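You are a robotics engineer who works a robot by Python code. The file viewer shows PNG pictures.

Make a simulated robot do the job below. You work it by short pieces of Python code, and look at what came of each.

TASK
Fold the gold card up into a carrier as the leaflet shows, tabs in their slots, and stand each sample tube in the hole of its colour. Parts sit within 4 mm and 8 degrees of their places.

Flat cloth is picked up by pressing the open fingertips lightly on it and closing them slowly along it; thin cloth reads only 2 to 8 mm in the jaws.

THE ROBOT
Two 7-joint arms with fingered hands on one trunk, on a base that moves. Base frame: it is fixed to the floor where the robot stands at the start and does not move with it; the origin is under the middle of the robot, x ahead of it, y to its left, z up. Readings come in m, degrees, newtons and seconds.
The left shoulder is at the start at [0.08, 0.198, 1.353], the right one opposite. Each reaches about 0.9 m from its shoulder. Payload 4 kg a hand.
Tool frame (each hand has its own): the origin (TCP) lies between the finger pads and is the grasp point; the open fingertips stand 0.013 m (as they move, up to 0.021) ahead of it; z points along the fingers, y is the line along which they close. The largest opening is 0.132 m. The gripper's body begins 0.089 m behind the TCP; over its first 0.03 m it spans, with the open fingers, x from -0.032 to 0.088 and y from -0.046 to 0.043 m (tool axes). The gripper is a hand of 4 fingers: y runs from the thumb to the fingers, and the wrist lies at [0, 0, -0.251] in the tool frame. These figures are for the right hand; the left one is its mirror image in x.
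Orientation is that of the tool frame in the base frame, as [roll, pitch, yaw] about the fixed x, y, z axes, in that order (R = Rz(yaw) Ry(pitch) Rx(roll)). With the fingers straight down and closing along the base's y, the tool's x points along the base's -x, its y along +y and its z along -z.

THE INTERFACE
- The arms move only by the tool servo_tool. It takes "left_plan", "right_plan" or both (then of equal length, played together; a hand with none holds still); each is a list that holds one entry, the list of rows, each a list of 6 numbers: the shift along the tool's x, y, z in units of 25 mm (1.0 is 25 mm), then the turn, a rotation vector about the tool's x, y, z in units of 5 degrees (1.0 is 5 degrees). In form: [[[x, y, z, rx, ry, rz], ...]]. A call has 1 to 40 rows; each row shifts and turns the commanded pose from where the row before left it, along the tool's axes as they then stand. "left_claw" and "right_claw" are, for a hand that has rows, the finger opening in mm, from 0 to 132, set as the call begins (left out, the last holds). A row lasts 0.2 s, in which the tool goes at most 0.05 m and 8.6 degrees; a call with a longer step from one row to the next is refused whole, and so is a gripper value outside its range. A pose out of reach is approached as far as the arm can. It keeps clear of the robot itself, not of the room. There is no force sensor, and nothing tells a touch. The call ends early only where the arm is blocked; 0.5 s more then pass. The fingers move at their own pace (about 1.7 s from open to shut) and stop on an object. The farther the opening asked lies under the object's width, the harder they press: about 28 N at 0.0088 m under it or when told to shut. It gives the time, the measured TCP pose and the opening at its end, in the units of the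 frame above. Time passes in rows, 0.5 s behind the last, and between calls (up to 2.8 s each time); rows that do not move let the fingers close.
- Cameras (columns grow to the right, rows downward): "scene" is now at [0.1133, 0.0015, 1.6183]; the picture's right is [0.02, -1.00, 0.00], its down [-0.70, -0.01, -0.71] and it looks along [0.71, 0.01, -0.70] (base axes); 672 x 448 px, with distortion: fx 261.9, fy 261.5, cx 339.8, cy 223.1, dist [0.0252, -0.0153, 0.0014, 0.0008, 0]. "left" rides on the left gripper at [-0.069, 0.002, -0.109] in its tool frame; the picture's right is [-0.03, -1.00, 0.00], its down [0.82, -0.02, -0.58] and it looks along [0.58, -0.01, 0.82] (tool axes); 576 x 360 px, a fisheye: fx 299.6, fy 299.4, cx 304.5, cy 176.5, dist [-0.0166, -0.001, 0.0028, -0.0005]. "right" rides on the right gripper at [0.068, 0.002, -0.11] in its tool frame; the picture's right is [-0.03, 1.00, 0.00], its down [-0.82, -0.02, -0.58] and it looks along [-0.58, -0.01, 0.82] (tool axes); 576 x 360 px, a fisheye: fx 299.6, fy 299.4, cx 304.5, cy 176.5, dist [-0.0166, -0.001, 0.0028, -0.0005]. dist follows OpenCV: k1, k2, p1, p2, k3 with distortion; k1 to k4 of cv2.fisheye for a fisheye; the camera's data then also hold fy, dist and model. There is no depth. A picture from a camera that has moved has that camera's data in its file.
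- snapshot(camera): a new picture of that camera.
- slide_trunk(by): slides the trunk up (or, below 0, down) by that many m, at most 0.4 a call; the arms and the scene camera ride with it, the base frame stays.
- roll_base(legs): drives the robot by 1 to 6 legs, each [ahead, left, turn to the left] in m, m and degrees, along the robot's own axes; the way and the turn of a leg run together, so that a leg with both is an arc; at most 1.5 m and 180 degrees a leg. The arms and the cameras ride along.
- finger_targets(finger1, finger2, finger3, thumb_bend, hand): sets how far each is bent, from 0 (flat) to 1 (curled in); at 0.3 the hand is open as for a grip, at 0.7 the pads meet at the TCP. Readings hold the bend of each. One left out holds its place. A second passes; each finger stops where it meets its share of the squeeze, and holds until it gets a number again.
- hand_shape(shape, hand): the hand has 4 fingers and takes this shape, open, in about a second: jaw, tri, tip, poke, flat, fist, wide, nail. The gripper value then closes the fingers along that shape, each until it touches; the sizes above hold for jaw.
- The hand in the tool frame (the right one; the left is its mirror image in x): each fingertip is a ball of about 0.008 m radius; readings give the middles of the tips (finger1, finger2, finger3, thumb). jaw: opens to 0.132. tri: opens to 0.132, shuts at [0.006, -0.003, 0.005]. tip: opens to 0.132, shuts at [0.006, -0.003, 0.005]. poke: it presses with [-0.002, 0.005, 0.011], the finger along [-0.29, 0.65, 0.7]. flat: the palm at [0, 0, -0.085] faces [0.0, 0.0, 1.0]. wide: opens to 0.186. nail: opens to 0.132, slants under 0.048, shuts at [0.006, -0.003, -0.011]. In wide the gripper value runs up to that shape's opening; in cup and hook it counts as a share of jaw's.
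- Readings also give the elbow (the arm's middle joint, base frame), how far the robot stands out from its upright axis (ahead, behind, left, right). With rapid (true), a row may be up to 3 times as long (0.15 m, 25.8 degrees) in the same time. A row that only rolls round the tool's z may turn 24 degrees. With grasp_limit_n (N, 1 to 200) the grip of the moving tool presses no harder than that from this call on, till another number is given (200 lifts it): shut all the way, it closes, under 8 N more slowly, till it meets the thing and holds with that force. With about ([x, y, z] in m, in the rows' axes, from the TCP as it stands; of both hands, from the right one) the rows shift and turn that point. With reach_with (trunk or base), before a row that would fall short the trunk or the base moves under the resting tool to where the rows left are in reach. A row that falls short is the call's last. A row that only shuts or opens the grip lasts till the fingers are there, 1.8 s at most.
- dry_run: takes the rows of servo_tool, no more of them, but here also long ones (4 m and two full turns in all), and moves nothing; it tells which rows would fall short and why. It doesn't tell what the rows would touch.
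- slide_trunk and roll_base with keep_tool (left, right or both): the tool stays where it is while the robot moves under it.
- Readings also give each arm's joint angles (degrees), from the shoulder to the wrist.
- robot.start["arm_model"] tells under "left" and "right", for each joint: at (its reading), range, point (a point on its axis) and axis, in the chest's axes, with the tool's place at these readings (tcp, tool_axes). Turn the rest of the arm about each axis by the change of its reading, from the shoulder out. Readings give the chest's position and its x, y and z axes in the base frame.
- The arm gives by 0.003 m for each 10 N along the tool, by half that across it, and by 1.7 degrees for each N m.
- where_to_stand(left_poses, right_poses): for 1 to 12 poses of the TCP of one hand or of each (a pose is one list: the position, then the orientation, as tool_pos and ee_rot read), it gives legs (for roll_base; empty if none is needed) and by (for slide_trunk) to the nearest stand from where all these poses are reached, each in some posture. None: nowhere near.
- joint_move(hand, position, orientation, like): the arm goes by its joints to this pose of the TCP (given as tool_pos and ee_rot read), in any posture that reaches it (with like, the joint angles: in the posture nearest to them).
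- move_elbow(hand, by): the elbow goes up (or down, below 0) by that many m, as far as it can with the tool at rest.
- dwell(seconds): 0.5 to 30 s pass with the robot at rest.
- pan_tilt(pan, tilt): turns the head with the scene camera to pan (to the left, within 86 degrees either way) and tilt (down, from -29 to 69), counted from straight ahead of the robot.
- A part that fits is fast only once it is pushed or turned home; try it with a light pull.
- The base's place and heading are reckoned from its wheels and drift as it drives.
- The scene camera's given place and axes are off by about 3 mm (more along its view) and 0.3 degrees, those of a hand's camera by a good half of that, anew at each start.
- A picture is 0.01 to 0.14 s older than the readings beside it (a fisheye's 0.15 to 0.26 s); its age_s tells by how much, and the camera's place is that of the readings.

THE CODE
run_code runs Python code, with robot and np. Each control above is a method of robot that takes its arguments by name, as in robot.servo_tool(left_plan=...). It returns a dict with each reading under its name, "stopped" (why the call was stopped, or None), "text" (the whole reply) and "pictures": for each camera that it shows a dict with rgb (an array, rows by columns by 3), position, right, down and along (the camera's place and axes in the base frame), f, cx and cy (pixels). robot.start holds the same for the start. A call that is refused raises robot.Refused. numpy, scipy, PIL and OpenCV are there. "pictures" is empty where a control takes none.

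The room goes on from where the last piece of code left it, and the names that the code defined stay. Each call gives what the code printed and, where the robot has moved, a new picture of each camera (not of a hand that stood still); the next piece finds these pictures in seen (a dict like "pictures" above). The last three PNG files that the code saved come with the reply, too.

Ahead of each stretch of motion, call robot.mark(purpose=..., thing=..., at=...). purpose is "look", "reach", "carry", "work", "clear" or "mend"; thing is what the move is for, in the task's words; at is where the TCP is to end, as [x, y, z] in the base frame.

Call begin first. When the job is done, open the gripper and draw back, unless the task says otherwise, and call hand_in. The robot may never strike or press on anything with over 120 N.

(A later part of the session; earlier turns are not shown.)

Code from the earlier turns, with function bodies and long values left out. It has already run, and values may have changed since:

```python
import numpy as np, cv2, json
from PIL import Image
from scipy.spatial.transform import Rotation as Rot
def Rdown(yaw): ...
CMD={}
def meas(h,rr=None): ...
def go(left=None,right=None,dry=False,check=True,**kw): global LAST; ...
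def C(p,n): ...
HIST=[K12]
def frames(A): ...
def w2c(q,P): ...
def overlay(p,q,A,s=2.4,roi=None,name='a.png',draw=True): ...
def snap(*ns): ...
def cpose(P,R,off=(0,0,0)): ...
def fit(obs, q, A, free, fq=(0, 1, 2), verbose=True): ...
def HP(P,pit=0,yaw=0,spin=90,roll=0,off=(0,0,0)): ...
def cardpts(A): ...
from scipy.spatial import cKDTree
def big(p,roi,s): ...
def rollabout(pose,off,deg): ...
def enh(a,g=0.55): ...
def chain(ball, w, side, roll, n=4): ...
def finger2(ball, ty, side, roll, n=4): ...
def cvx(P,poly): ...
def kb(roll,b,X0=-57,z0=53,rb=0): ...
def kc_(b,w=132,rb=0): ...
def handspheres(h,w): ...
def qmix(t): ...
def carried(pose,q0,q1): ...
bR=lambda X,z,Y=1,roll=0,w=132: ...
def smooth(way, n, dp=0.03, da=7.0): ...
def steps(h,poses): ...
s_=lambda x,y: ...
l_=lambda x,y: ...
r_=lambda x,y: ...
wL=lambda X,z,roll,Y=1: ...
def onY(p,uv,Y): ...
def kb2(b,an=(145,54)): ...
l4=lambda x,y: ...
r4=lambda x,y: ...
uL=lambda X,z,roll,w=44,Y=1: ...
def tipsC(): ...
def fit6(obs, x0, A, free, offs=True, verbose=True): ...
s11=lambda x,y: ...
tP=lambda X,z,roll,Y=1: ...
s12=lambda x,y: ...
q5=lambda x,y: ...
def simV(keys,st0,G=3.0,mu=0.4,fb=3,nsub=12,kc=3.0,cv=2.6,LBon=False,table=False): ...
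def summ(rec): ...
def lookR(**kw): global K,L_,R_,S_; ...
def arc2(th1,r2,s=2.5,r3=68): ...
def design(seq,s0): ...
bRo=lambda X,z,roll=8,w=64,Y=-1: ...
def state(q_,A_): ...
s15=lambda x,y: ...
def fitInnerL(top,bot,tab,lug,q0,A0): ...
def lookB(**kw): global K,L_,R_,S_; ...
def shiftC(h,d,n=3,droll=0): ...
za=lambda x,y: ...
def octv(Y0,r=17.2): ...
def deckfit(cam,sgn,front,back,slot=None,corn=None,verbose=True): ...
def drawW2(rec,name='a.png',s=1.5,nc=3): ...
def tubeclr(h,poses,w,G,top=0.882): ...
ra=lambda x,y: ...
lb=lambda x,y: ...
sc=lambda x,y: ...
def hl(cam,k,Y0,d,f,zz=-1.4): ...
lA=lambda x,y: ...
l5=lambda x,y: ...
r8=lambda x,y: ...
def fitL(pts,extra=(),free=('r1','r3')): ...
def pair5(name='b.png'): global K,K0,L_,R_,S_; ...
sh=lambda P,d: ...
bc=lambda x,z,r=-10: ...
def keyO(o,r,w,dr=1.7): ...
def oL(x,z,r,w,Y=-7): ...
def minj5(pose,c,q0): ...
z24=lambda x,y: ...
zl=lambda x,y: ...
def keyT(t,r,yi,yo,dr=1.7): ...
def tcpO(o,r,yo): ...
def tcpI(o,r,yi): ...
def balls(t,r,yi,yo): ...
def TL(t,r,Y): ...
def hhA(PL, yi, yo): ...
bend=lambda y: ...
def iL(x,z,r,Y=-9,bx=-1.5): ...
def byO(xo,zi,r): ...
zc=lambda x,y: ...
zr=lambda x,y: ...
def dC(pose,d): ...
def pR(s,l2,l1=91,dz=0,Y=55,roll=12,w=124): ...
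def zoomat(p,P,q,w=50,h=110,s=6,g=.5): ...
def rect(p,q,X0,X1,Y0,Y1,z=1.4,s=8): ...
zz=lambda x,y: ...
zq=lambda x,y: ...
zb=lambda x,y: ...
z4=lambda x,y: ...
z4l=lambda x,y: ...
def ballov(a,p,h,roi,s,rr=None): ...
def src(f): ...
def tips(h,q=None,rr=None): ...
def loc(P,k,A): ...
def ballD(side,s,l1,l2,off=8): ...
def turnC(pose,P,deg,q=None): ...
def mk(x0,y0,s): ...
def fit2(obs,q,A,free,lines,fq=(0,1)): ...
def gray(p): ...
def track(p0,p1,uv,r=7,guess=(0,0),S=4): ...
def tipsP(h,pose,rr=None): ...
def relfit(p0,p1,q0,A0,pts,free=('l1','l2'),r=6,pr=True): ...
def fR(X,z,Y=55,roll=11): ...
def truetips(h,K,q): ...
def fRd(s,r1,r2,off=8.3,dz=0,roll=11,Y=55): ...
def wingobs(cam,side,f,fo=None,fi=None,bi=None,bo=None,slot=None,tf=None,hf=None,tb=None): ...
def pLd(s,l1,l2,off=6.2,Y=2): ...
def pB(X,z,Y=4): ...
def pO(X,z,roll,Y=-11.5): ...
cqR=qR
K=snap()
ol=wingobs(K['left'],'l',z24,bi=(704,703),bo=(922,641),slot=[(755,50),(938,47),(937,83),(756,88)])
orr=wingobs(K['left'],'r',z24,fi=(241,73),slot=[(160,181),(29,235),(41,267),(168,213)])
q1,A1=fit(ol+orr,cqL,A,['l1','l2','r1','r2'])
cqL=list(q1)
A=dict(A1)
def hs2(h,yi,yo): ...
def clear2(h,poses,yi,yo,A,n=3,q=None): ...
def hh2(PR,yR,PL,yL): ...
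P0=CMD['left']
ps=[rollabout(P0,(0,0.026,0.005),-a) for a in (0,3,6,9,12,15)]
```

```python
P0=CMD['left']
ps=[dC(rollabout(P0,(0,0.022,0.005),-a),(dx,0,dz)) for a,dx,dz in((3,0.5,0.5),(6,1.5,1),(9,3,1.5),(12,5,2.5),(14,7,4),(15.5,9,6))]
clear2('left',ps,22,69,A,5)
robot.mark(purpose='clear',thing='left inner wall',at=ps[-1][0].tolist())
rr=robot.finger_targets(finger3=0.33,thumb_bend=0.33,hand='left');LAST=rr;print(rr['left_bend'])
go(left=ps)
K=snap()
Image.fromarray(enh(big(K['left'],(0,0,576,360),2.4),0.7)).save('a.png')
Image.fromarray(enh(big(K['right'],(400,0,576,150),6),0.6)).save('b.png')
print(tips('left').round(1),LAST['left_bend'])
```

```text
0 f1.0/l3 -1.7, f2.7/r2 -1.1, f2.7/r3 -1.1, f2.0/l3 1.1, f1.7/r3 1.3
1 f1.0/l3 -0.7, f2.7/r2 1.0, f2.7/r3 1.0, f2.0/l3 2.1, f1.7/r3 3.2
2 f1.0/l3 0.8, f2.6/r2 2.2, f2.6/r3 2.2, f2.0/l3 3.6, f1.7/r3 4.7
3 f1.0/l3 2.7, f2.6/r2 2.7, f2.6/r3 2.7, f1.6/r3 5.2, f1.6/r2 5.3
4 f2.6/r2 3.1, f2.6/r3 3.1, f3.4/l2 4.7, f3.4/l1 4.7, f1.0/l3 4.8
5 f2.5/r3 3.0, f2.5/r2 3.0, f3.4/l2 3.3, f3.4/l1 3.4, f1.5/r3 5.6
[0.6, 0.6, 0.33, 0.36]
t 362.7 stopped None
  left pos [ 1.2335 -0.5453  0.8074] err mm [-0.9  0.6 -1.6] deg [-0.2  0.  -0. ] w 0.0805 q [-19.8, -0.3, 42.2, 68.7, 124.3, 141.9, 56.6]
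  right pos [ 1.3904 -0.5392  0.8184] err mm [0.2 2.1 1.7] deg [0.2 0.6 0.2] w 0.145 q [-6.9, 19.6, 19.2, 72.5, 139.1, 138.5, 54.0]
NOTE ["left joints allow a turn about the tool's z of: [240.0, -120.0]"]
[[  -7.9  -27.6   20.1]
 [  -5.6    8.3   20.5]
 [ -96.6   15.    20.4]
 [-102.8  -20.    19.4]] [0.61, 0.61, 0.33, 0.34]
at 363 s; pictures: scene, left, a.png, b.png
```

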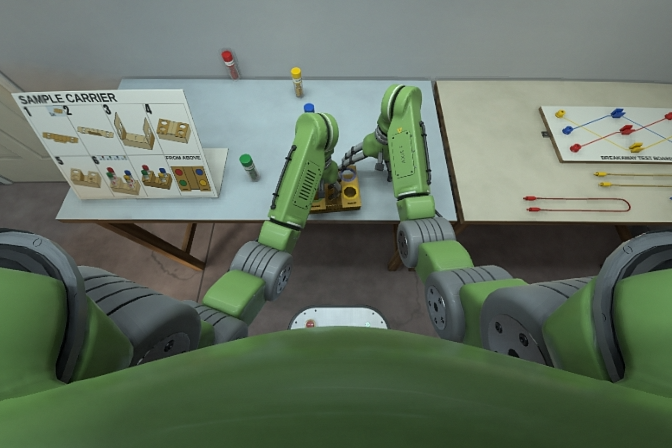

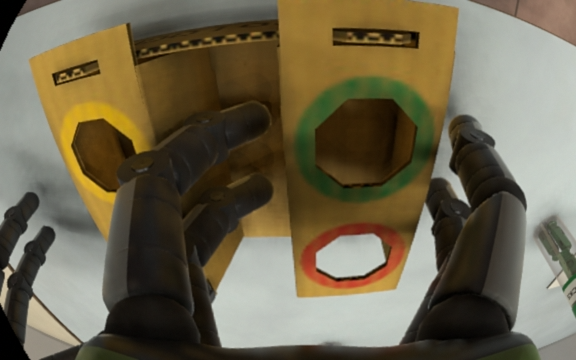

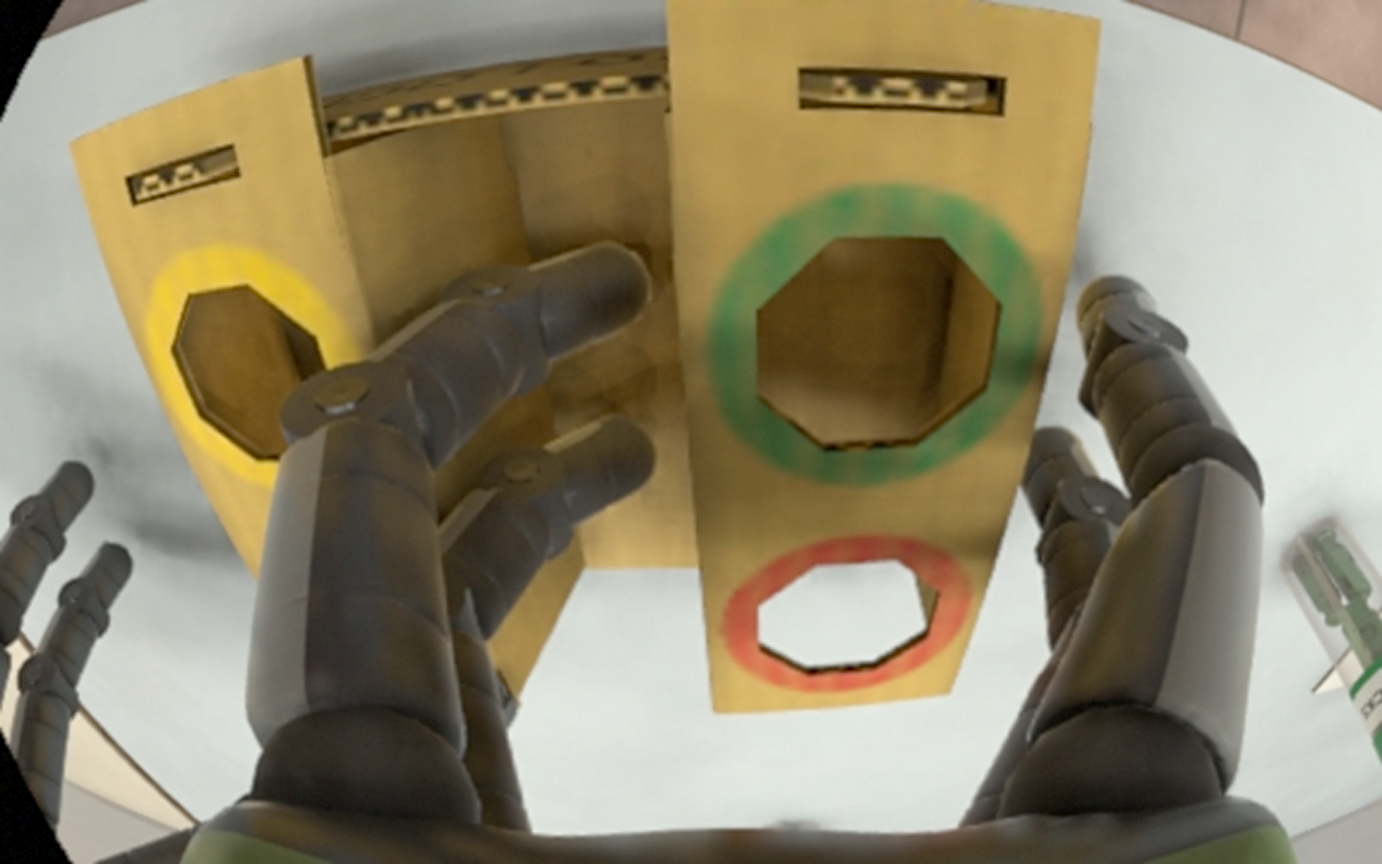

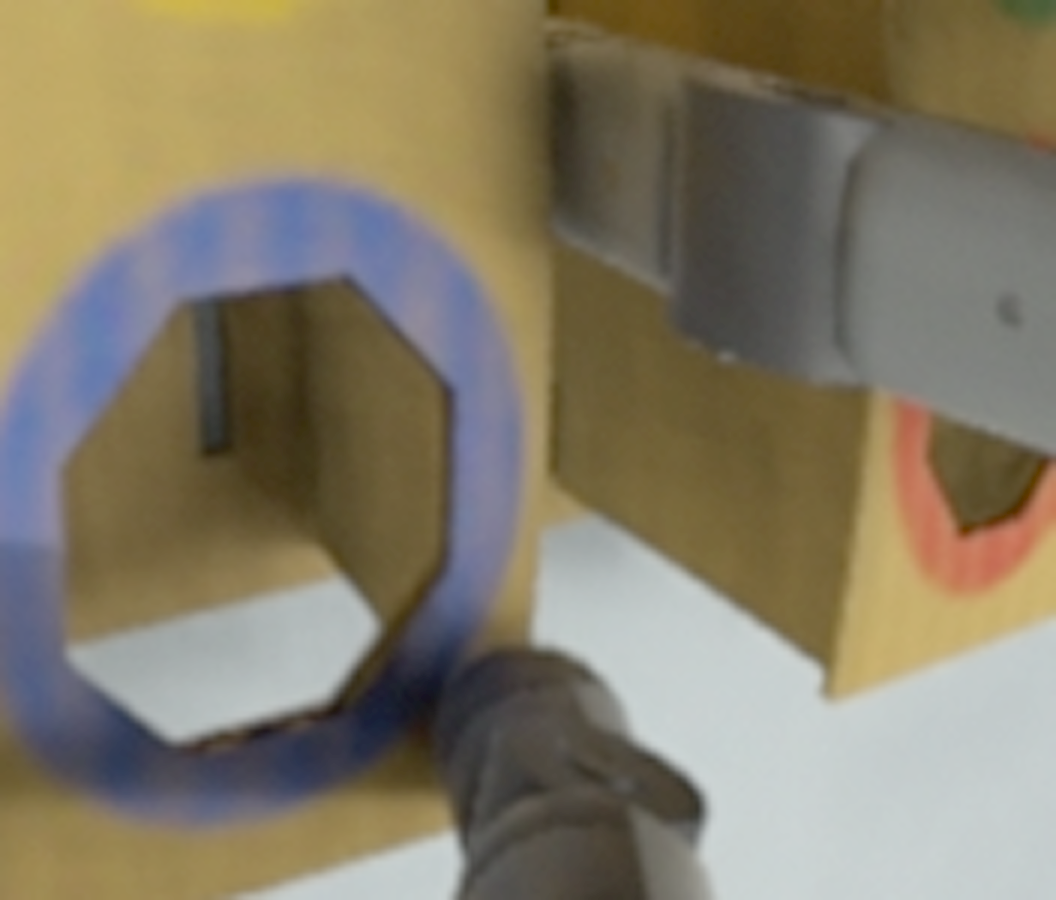

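```python
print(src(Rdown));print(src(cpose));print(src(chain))
ol=wingobs(K['left'],'l',z24,fo=(1101,19),bi=(715,713),bo=(951,692),slot=[(798,68),(1007,70),(1005,115),(800,108)])
orr=wingobs(K['left'],'r',z24,fi=(309,55),fo=(70,143),slot=[(235,144),(124,178),(134,207),(242,174)])
q1,A1=fit(ol+orr,cqL,A,['l1','l2','r1','r2'])
for sp in(90,-90):
    P=HP([0,0,0],0,0,sp,0);print(sp,np.degrees(Rot.from_matrix(P[1]@CMD['left'][1].T).magnitude()).round(1),np.degrees(Rot.from_matrix(P[1]@CMD['right'][1].T).magnitude()).round(1))
print(truetips('left',K,q1).round(1))
print(chain((0,0),30,1,0,1).round(1))
```

```text
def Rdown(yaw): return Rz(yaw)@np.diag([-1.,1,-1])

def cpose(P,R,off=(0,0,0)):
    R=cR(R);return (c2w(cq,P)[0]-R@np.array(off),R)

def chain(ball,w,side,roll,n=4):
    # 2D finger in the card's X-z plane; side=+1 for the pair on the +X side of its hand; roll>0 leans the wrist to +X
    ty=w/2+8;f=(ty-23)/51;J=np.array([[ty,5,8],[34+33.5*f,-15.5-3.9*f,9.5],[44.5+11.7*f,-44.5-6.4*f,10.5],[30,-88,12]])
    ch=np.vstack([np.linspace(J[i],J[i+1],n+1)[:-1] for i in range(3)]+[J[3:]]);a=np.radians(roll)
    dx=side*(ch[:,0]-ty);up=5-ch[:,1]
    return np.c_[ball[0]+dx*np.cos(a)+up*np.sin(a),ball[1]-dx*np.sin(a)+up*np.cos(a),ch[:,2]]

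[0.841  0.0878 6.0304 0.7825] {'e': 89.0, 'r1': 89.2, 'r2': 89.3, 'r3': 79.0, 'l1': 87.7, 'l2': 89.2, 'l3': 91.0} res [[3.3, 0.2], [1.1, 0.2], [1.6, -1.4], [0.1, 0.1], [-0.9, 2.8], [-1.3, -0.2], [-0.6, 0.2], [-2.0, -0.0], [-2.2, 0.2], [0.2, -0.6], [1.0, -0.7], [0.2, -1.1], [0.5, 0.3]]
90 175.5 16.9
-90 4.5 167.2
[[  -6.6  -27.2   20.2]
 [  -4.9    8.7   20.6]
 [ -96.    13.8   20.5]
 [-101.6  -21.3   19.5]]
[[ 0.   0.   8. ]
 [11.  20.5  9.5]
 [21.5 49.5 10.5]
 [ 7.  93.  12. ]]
at 363 s; pictures: none, as the robot has not moved
```

```python
K0,K1=HIST[-2],HIST[-1]
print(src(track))
for n,u in dict(deckcorner=(538,115),wallbottom=(494,80),redring=(560,88),rslot=(436,74),rwallcorner=(358,122),rdeckcorner=(391,163),blue=(440,50),baseedge=(499,85)).items():
    try:
        u1,mx=track(K0['right'],K1['right'],np.array(u,float),5);print(n,(u1-np.array(u)).round(2),round(mx,3))
    except Exception as e: print(n,e)
a=np.hstack([enh(big(k['right'],(476,50,576,130),7),0.6) for k in(K0,K1)]);Image.fromarray(a).save('a.png')
a=np.vstack([enh(big(K0['left'],(240,0,440,60),7),0.6),enh(big(K1['left'],(260,0,460,60),7),0.6)]);Image.fromarray(a).save('b.png')
```

```text
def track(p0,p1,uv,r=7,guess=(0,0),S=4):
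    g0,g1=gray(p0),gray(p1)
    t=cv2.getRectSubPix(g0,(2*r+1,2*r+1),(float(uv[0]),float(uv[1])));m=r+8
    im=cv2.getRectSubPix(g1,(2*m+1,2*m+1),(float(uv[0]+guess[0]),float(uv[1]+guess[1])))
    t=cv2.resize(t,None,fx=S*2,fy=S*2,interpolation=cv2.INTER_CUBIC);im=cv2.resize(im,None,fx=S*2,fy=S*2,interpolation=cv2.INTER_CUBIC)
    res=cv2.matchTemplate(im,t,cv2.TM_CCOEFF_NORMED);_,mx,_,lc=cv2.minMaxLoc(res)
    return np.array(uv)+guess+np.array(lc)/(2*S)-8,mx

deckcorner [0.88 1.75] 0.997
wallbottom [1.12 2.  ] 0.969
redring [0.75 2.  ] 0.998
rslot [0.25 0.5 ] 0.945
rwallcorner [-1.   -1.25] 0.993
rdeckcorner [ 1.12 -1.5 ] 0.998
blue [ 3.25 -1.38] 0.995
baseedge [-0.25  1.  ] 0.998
at 363 s; pictures: a.png, b.png
```

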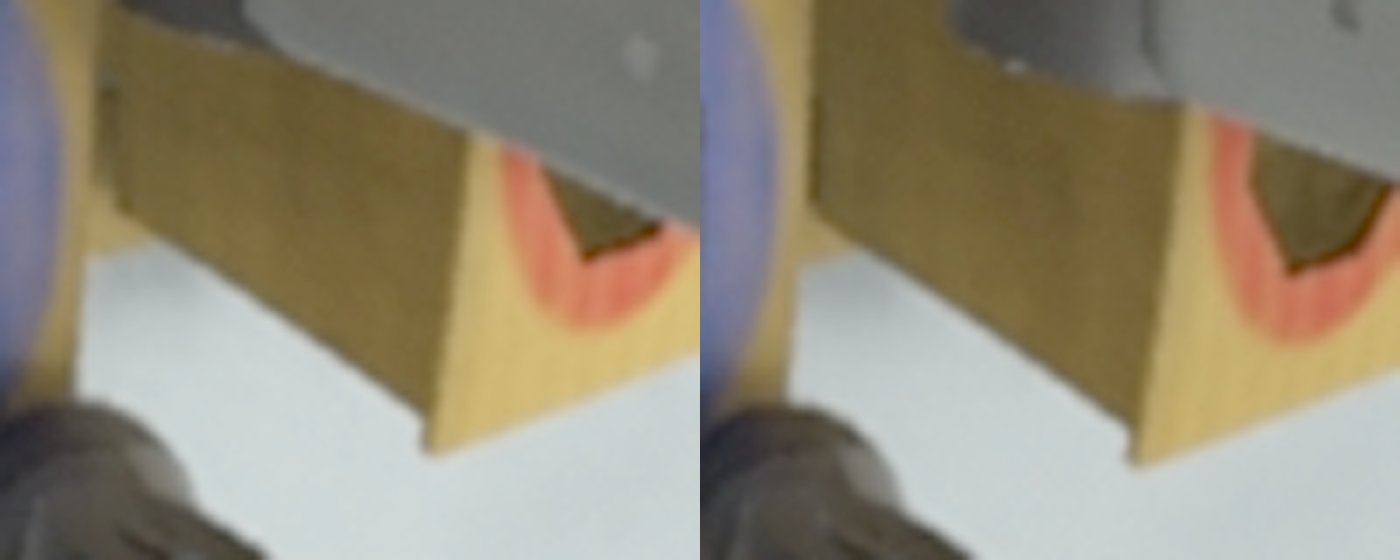

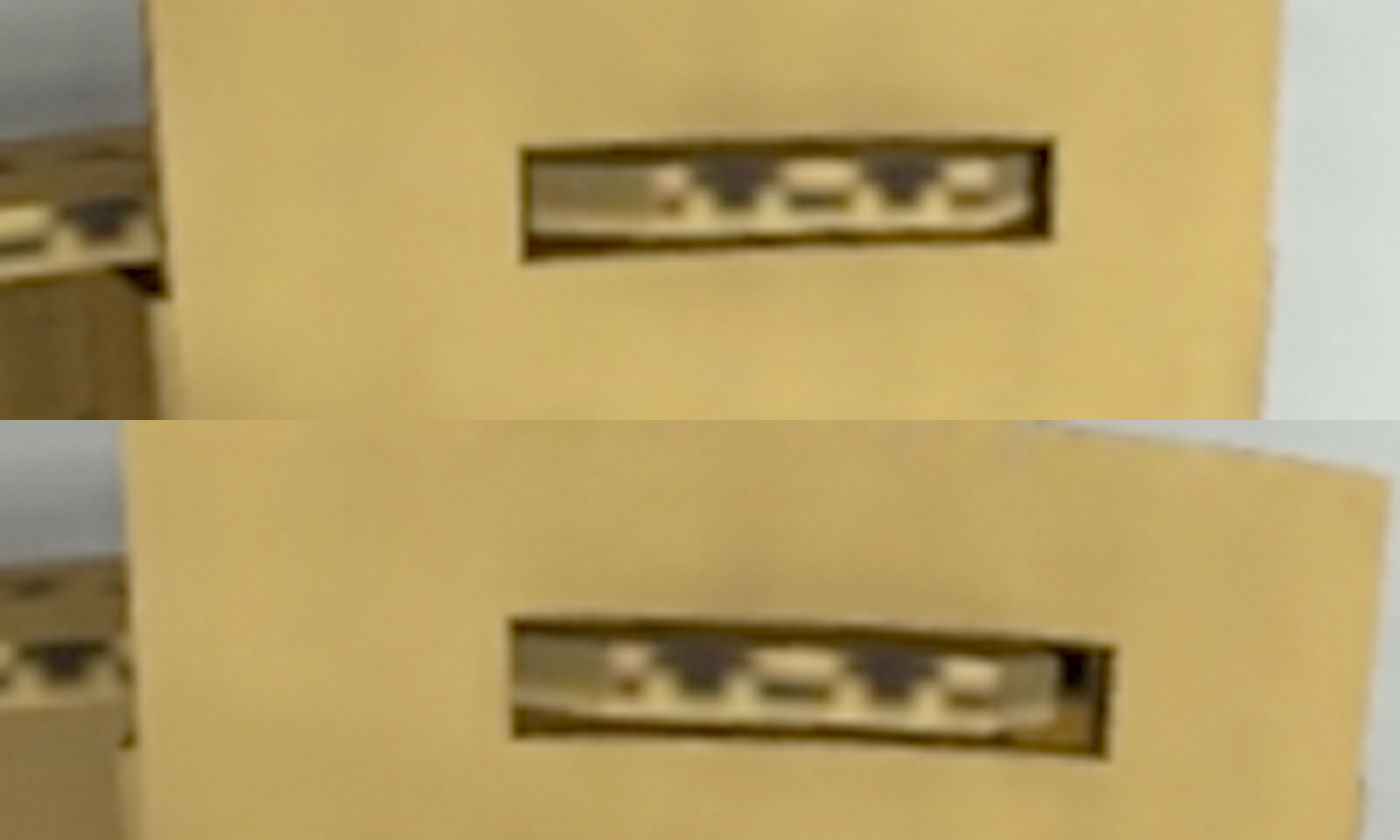

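```python
cqL=[0.8418,0.0880,6.5,0.7825];cq=cqL;cqR=[0.8457,0.0881,6.8,0.7825]
A.update(l1=89.5,l2=89.5,l3=91,r1=91.5,r2=86.5,r3=79)
print(LAST['left_fingertips'])
f1L=np.array(LAST['left_fingertips'][0]);f1L=np.array([-0.018,0.0235,0.004])
def pinL(X,z,Y=53,roll=-20,yaw=0): return HP([X,Y,z],0,yaw,-90,roll,off=f1L)
P0=CMD['left'];print(tipsP('left',P0).round(1))
way=[P0,dC(P0,(1,0,20)),dC(P0,(2,1,42)),pinL(-18,72,5,-8),pinL(-33,66,47,-18),pinL(-35,57,53,-20)]
ps=smooth(way,11,dp=0.02,da=6)+[pinL(-35,53),pinL(-35,50),pinL(-35,48)]
steps('left',ps);clear2('left',ps,23.5,68,A,3)
hh2([CMD['right']],(80,74),ps,(23.5,68))
go(left=ps,dry=True)
# right hand's final closing pose, mirrored from the left
cq=cqR
f3R=np.array([-0.018,-0.052,0.005])
PRf=HP([86,10,35],0,0,90,-15.5,off=f3R);print(tipsP('right',PRf,{'right_fingertips':[[0.018,0.022,0.005],[-0.018,0.022,0.005],[-0.018,-0.052,0.005],[0.018,-0.052,0.005]]}).round(1))
hh2([PRf,HP([86,2,35],0,0,90,-15.5,off=f3R),HP([86,2,39],0,0,90,-7,off=f3R)],(22,52),[ps[-1]],(23.5,68))
cq=cqL
```

```text
[[-0.0178, 0.0226, 0.0046], [0.0181, 0.0221, 0.0046], [0.0177, -0.0691, 0.0047], [-0.0177, -0.0726, 0.0053]]
[[  -5.8  -27.8   21.6]
 [  -3.9    8.    22.1]
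 [ -94.9   13.9   22.1]
 [-100.8  -21.2   21. ]]
left mm [7, 13, 16, 7, 13, 17, 14, 15, 14, 11, 7, 4, 3, 2] deg [0.0, 0.0, 0.0, 1.3, 3.4, 3.4, 3.0, 2.9, 2.9, 2.7, 1.2, 0.0, 0.0, 0.0]
0 f3.3/l2 2.8, f3.3/l1 2.9, f2.4/r3 3.3
1 f3.1/l2 5.4, f3.1/l1 5.4, th.1/l1 7.7
2 f3.0/l2 10.8, f3.0/l1 10.9, th.0/l2 12.5
3 f3.0/l1 15.5, f3.0/l2 15.5, th.0/l1 16.6
4 f1.0/l2 18.1, f1.0/l3 18.2, f2.0/l3 19.0
5 f1.0/l3 17.4, f1.0/l2 17.4, f2.0/l2 17.5
6 f1.0/l2 17.2, f2.0/l3 17.2, f1.0/l3 17.2
7 f2.0/l2 16.0, f1.0/l2 16.0, f1.0/l3 16.1
8 f1.0/l2 13.3, f1.0/l3 14.3, f2.0/l2 17.0
9 f1.0/l2 8.1, f1.0/l3 10.7, f2.0/l2 19.1
10 f1.0/l2 2.0, f1.0/l3 6.4, f2.0/l2 18.8
11 f1.0/l2 -2.0, f1.0/l3 4.0, f2.0/l2 17.4
12 f1.0/l2 -5.0, f1.0/l3 2.7, f2.0/l2 16.8
13 f1.0/l2 -7.0, f1.0/l3 2.1, f2.0/l2 16.6
0:f1.4/f2.8 31 | 1:f1.4/f2.7 33 | 2:f1.4/f2.5 36 | 3:f1.4/f2.4 37 | 4:f1.4/f2.4 38 | 5:f1.0/f2.0 43 | 6:f1.0/f2.0 46 | 7:f1.0/f2.0 52 | 8:f1.0/f1.0 54 | 9:f1.0/f1.0 55 | 10:f1.0/f1.1 55 | 11:f1.0/f1.2 54 | 12:f1.0/f1.2 54 | 13:f1.0/f1.3 53
every row is in reach
left fingertips at the last pose, as now bent (base frame): [[1.246, -0.485, 0.828], [1.258, -0.451, 0.828], [1.177, -0.421, 0.797], [1.161, -0.454, 0.796]]
[[ 14.7 -26.   15.2]
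 [ 14.7  10.   15.2]
 [ 86.   10.   35. ]
 [ 86.  -26.   35. ]]
0:palm/f1.8 19 | 1:wrist/wrist 26 | 2:f2.8/f1.5 35
at 363 s; pictures: scene
```

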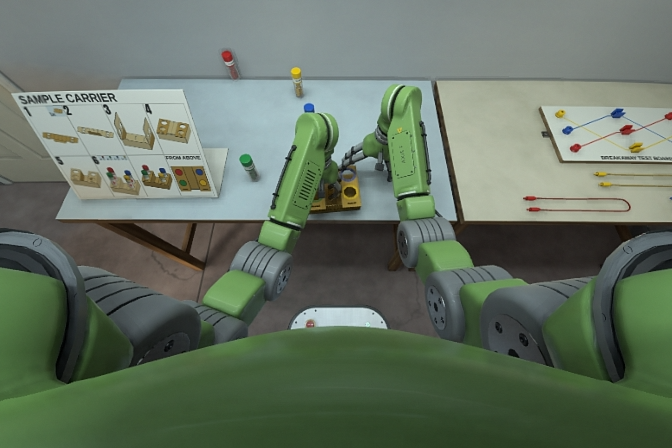

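```python
robot.mark(purpose='reach',thing='left deck (pin the card)',at=ps[-1][0].tolist())
go(left=ps)
K=snap()
Image.fromarray(enh(big(K['left'],(0,0,576,360),2.4),0.7)).save('a.png')
Image.fromarray(enh(big(K['right'],(376,0,576,180),5),0.6)).save('b.png')
print(tips('left').round(1),LAST['left_bend'])
```

```text
t 366.0 stopped None
  left pos [ 1.23   -0.4592  0.8326] err mm [-2.5  1.2  6.4] deg [-0.7 -0.7 -0.2] w 0.0805 q [-2.2, 13.8, 30.8, 65.3, 151.6, 134.3, 55.1]
  right pos [ 1.3904 -0.5398  0.8178] err mm [0.2 1.5 1.1] deg [0.1 0.4 0.1] w 0.1458 q [-7.0, 19.7, 19.0, 72.4, 139.1, 138.3, 54.3]
NOTE ["left joints allow a turn about the tool's z of: [230.0, -110.0]"]
[[ -38.5   53.3   54. ]
 [ -38.9   89.2   53.6]
 [-124.    89.    20.9]
 [-127.    52.9   19.9]] [0.61, 0.61, 0.33, 0.35]
at 366 s; pictures: scene, left, a.png, b.png
```

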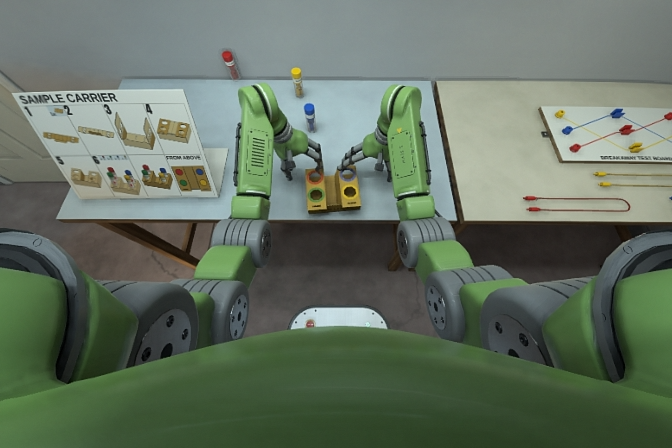

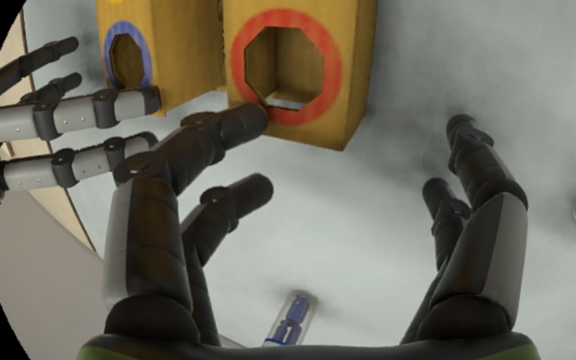

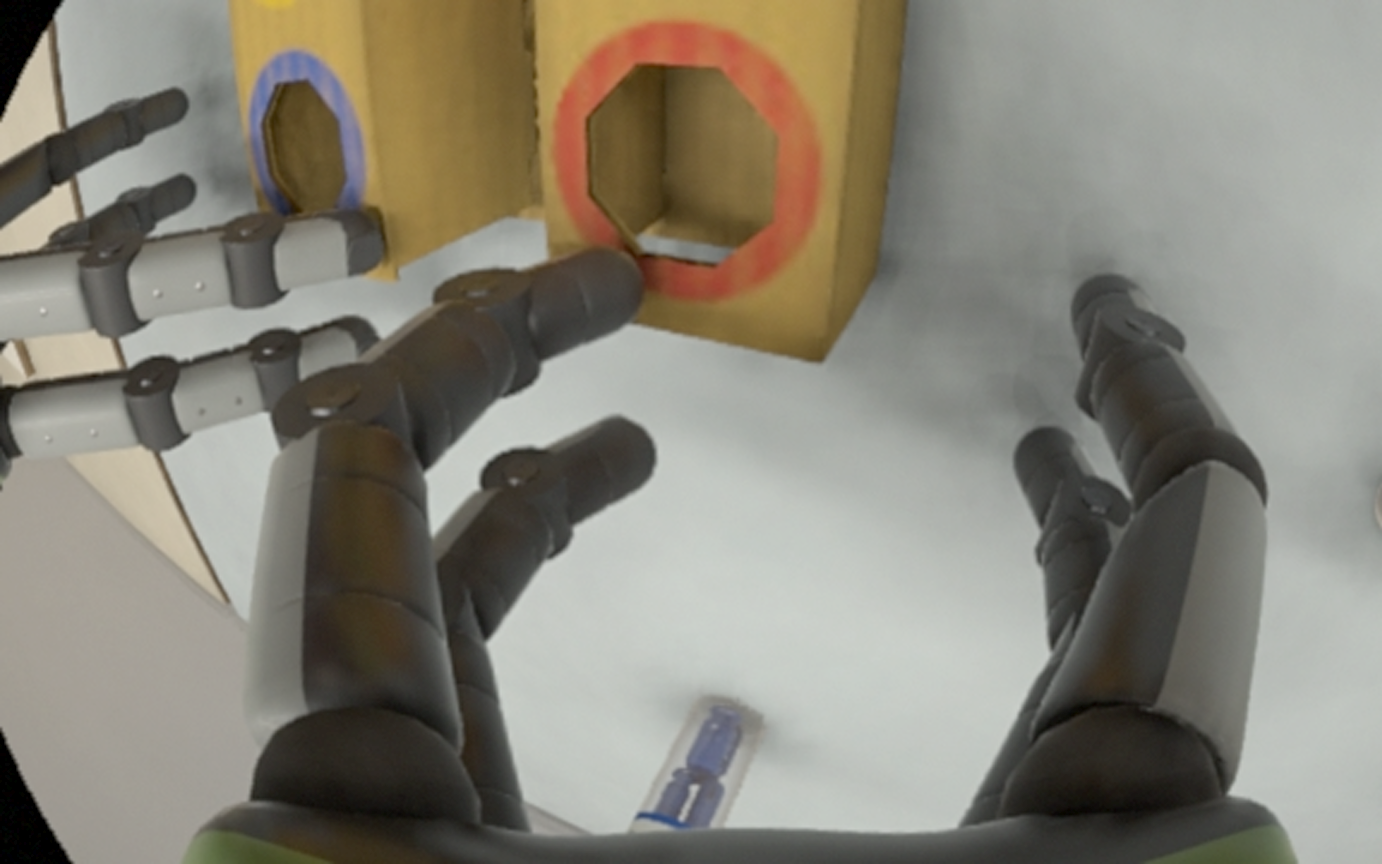

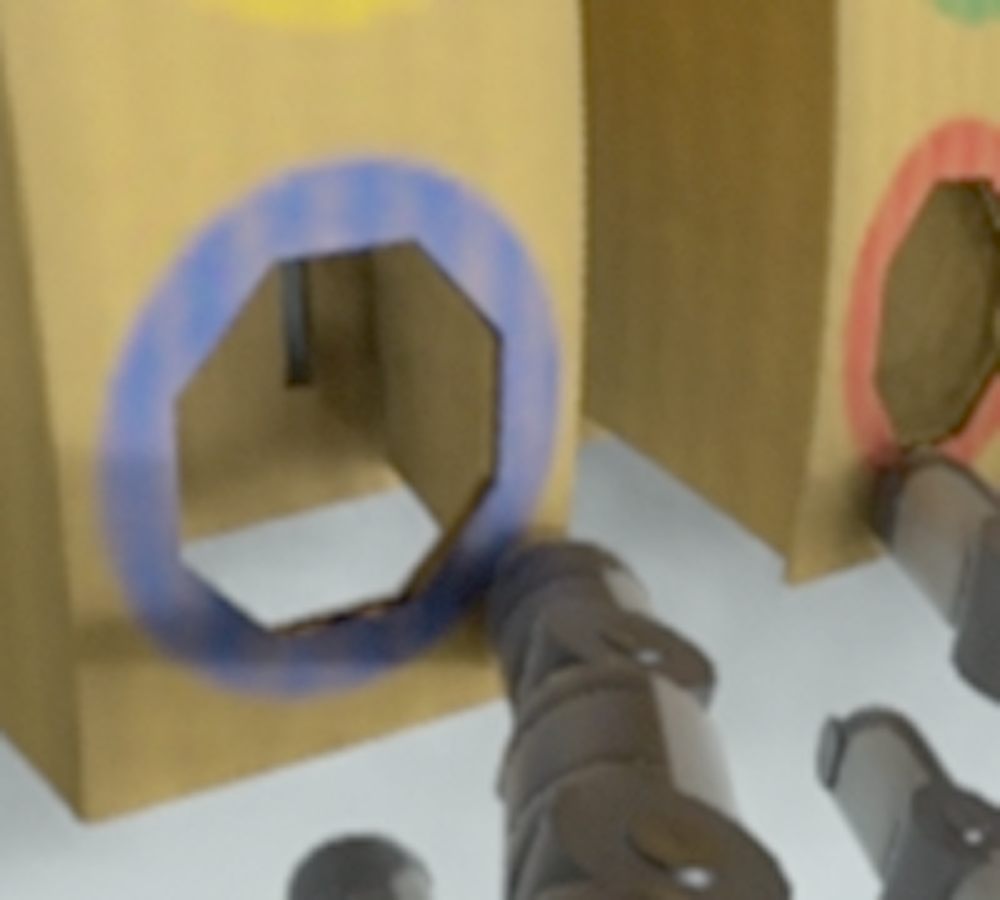

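```python
cq=cqR
P0=CMD['right'];print(tipsP('right',P0).round(1),w2c(cq,P0[0]).round(1))
yI,yO=42,51
def oR(X,z,Y=2,roll=4,yo=yO): return HP([X,Y,z],0,0,90,roll,off=(-0.018,-yo/1000,0.005))
Ar=dict(A);Ar.update(r1=73,r2=64.5,r3=84)
up=[dC(P0,d) for d in((0,0,4),(0,0,10),(2,0,18),(5,0,28),(8,0,38),(9,0,48),(9,-4,55))]
nom={'right_fingertips':[[0.018,0.074,0.005],[-0.018,0.074,0.005],[-0.018,-0.074,0.005],[0.018,-0.074,0.005]]}
for p in up: print(tipsP('right',p,nom)[[0,3]].round(0).tolist())
clear2('right',up[-3:],74,74,Ar,2)
clear2('right',up[-1:],yI,yO,Ar,2)
way=[up[-1],oR(130,92,40,9),oR(100,90,8,5),oR(86,78,2,4),oR(83,68,2,4)]
pa=smooth(way,8,dp=0.02,da=6);steps('right',up+pa)
clear2('right',pa,yI,yO,Ar,3);hh2(pa,(yI,yO),[meas('left')],(23.5,68))
pb=[oR(*p) for p in((82,65),(79,59),(89,53),(95,48),(106,38),(115,28.5),(117,21))]
hh2(pb,(yI,yO),[meas('left')],(23.5,68))
go(right=up+pa+pb,dry=True)
```

```text
[[ 27.1  49.8  50.5]
 [ 45.2  83.7  42.4]
 [188.1  50.9  14. ]
 [179.   15.9  14. ]] [113.9  49.4  34.2]
[[38.0, 48.0, 47.0], [180.0, 16.0, 19.0]]
[[38.0, 48.0, 53.0], [180.0, 16.0, 25.0]]
[[40.0, 48.0, 61.0], [182.0, 16.0, 33.0]]
[[43.0, 48.0, 71.0], [185.0, 16.0, 43.0]]
[[46.0, 48.0, 81.0], [188.0, 16.0, 53.0]]
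[[47.0, 48.0, 91.0], [189.0, 16.0, 63.0]]
[[47.0, 44.0, 98.0], [189.0, 12.0, 70.0]]
0 f1.0/r3 -4.0, f1.0/r2 -3.9
1 f1.0/r3 4.1, f1.0/r2 4.2
2 f1.0/r2 11.0, f1.0/r3 11.0
0 f1.0/r2 19.6, f1.0/r3 21.7
right mm [4, 6, 8, 10, 10, 10, 8, 10, 19, 18, 18, 19, 17, 18, 9] deg [0.0, 0.0, 0.0, 0.0, 0.0, 0.0, 0.0, 2.3, 4.5, 4.5, 2.0, 1.6, 1.5, 0.8, 0.0]
0 f1.0/r2 17.6, f1.0/r3 17.7, f2.0/r2 22.2
1 f1.0/r2 16.2, f1.0/r3 16.3, f2.0/r3 17.3
2 f2.0/r2 19.7, f2.0/r3 19.7, f1.0/r3 20.0
3 f1.0/r2 25.0, f1.0/r3 25.0, f2.0/r3 25.0
4 f1.0/r3 30.3, f2.0/r3 30.3, f1.0/r2 31.3
5 f3.0/r2 30.4, th.0/r2 34.0, f1.0/r3 34.9
6 f3.0/r2 13.5, th.0/r2 16.8, f3.0/r1 25.8
7 f3.0/r2 5.2, th.0/r2 10.0, f3.0/r1 17.6
0:f1.4/f1.8 92 | 1:f2.2/f1.8 79 | 2:f2.2/f1.8 64 | 3:f2.2/f1.8 53 | 4:f2.3/f1.8 48 | 5:f2.4/f1.8 44 | 6:f2.5/f1.8 40 | 7:f2.6/f1.8 38
0:f2.6/f1.8 37 | 1:f2.7/f1.8 36 | 2:f2.8/f1.8 40 | 3:f2.8/f1.8 44 | 4:f2.8/f1.7 51 | 5:f2.8/f1.5 57 | 6:f2.8/f1.4 59
every row is in reach
right fingertips at the last pose, as now bent (base frame): [[1.236, -0.573, 0.818], [1.259, -0.543, 0.811], [1.398, -0.593, 0.801], [1.386, -0.627, 0.801]]
at 366 s; pictures: scene
```

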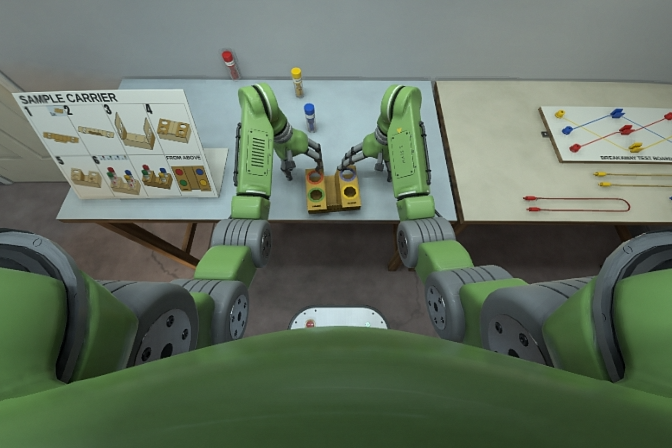

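```python
up=[dC(P0,d) for d in((-1,1,4),(-2,3,10),(-2,5,18),(0,6,28),(4,6,38),(8,4,48),(9,-2,56))]
robot.mark(purpose='clear',thing='right deck',at=up[-1][0].tolist())
go(right=up)
rr=robot.finger_targets(finger1=0.495,finger2=0.495,finger3=0.44,thumb_bend=0.44,hand='right');LAST=rr;print(rr['right_bend'],rr['right_fingertips'])
K=snap()
Image.fromarray(enh(big(K['left'],(0,0,300,200),4),0.7)).save('a.png')
Image.fromarray(overlay(K['right'],cqR,Ar,2.4,name=None)).save('b.png')
Image.fromarray(overlay(K['scene'],cqR,Ar,8,(280,130,400,230),name=None)).save('c.png')
```

```text
t 368.0 stopped None
  left pos [ 1.2312 -0.4592  0.8317] err mm [-1.3  1.2  5.5] deg [-0.7 -0.6 -0.1] w 0.0806 q [-2.2, 13.8, 30.7, 65.2, 151.8, 134.2, 55.2]
  right pos [ 1.3972 -0.5453  0.8716] err mm [-0.8  1.  -1.1] deg [0.1 0.1 0.2] w 0.1422 q [-6.1, 17.5, 29.8, 70.6, 127.0, 153.8, 42.3]
NOTE ["right joints allow a turn about the tool's z of: [130.0, -230.0]"]
[0.31, 0.34, 0.33, 0.3] [[0.0174, 0.0716, 0.0076], [-0.0177, 0.0666, 0.0069], [-0.0176, -0.0692, 0.0055], [0.0182, -0.077, 0.0035]]
at 369 s; pictures: scene, right, a.png, b.png, c.png
```

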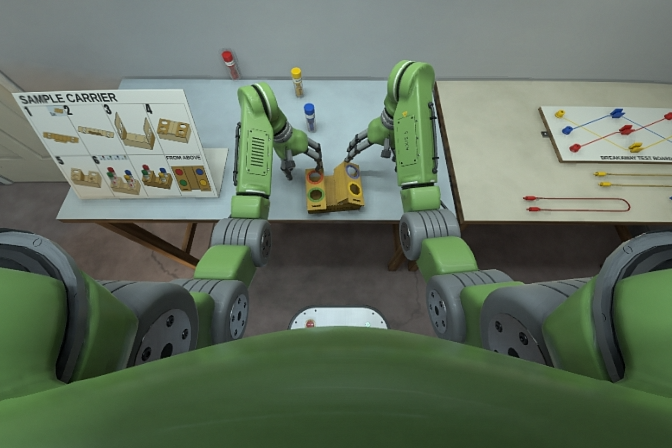

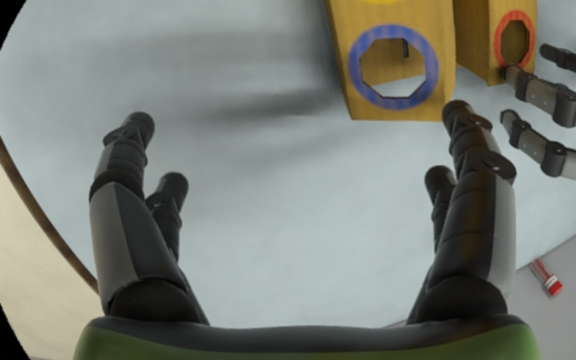

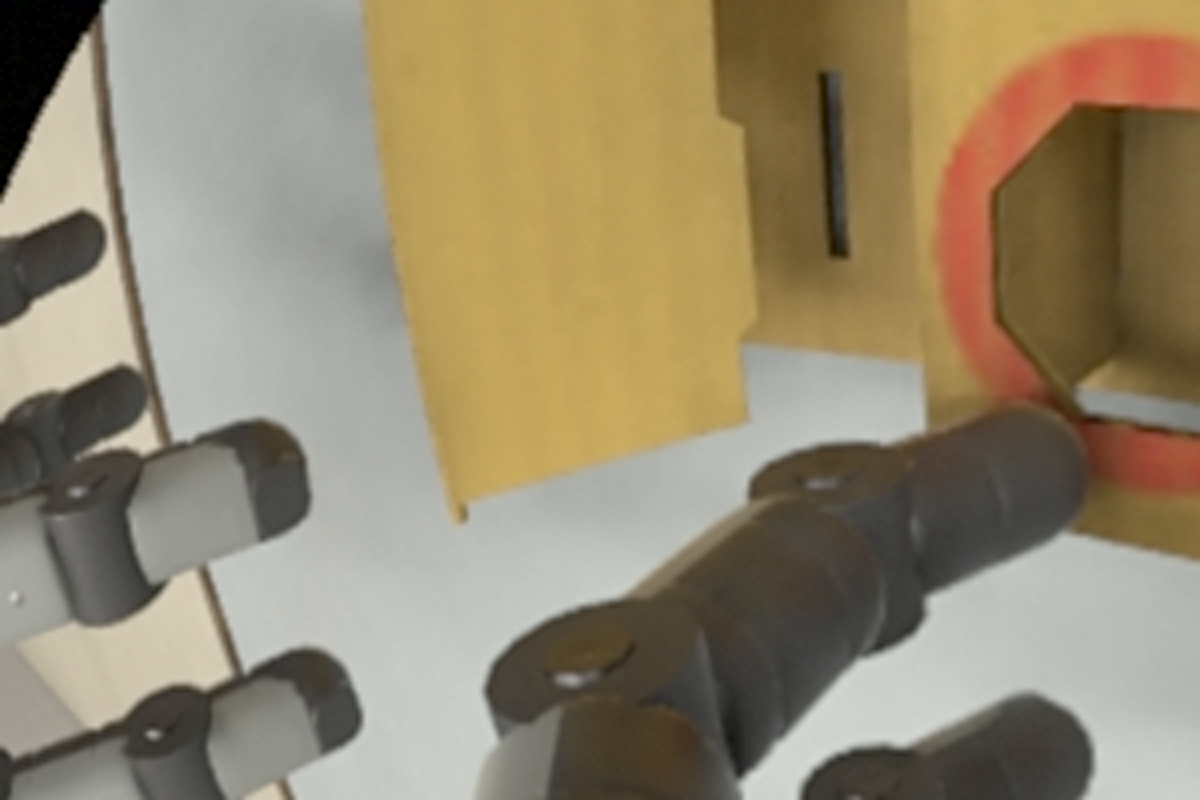

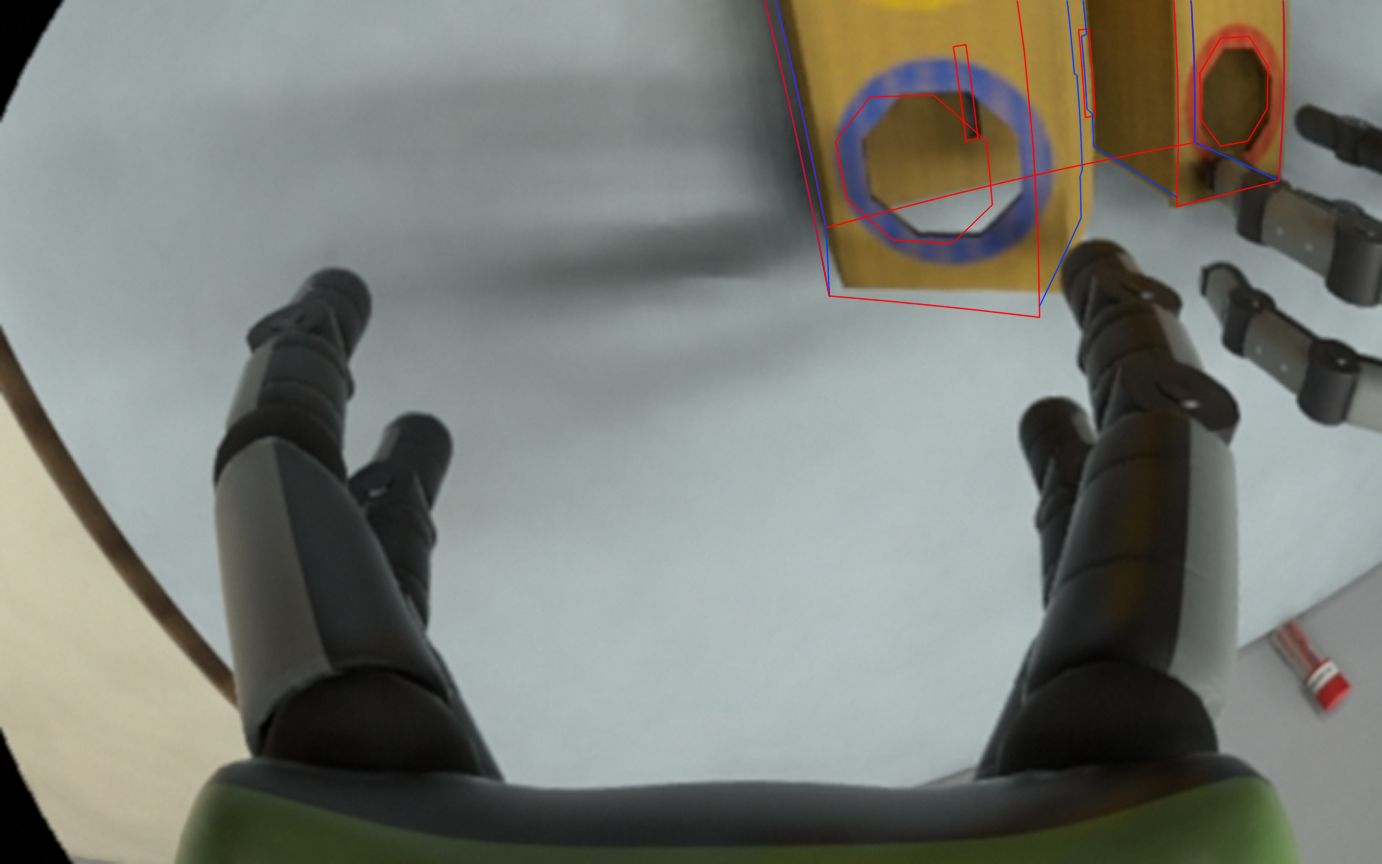

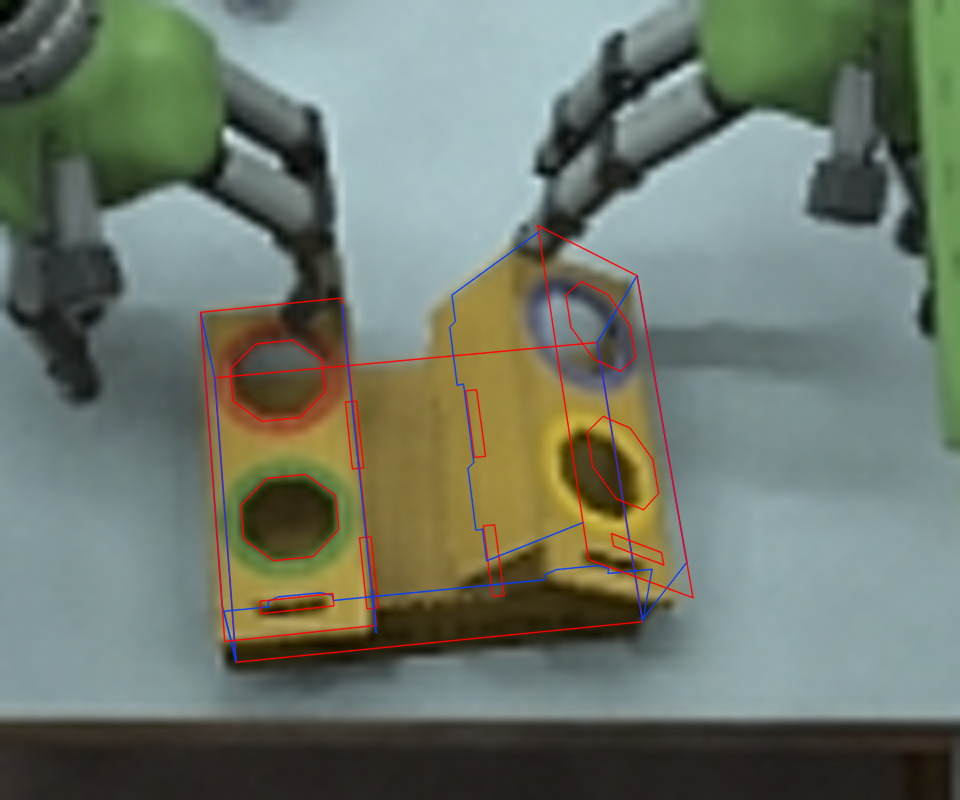

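```python
s_=robot.snapshot(camera='right');print(s_['text']);print([k for k in s_])
d_=robot.dry_run(right_plan=[[[0,0,0,0,0,0]]]);print(d_['text'])
print(rr['text'])
Image.fromarray(big(C(s_['pictures']['right'],'right'),(0,0,576,360),2.4)).save('a.png')
```

```text
taken
['stopped', 'text', 'taken', 'pictures']
every row is in reach
right fingertips at the last pose, as now bent (base frame): [[1.327, -0.521, 0.879], [1.35, -0.494, 0.879], [1.463, -0.565, 0.853], [1.451, -0.6, 0.854]]
time_s: 369.3
left_tool_pos: [1.2312, -0.4591, 0.8318]
left_ee_rot: [159.2, 0.4, 69.6]
left_width: 0.0805
left_shape: fingers
left_bend: [0.61, 0.61, 0.33, 0.35]
left_fingertips: [[-0.0185, 0.0242, 0.0041], [0.0181, 0.0221, 0.0046], [0.0177, -0.0691, 0.0047], [-0.0184, -0.0722, 0.0049]]
left_joint angles: [-2.2, 13.9, 30.7, 65.2, 151.8, 134.2, 55.2]
left_elbow: [1.0035, -0.6895, 0.9962]
right_tool_pos: [1.3974, -0.5452, 0.8717]
right_ee_rot: [168.9, 0.0, -122.3]
right_width: 0.1343
right_shape: fingers
right_bend: [0.31, 0.34, 0.33, 0.3]
right_fingertips: [[0.0174, 0.0716, 0.0076], [-0.0177, 0.0666, 0.0069], [-0.0176, -0.0692, 0.0055], [0.0182, -0.077, 0.0035]]
right_joint angles: [-6.1, 17.6, 29.8, 70.6, 127.0, 153.8, 42.3]
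right_elbow: [1.3403, -0.8408, 1.0086]
trunk travel left (down, up): [-0.665, 0.175]
robot x, y, heading: [1.0571, -1.0094, 63.7]
stands out: [0.624, 0.275, 0.275, 0.275]
chest position: [1.0583, -1.0095, 1.2555]
chest axes: [[0.4452, 0.8954, -0.0015], [-0.8954, 0.4452, 0.0002], [0.0009, 0.0013, 1.0]]
head pan, tilt: [0.0, 66.1]
at 369 s; pictures: scene, a.png
```

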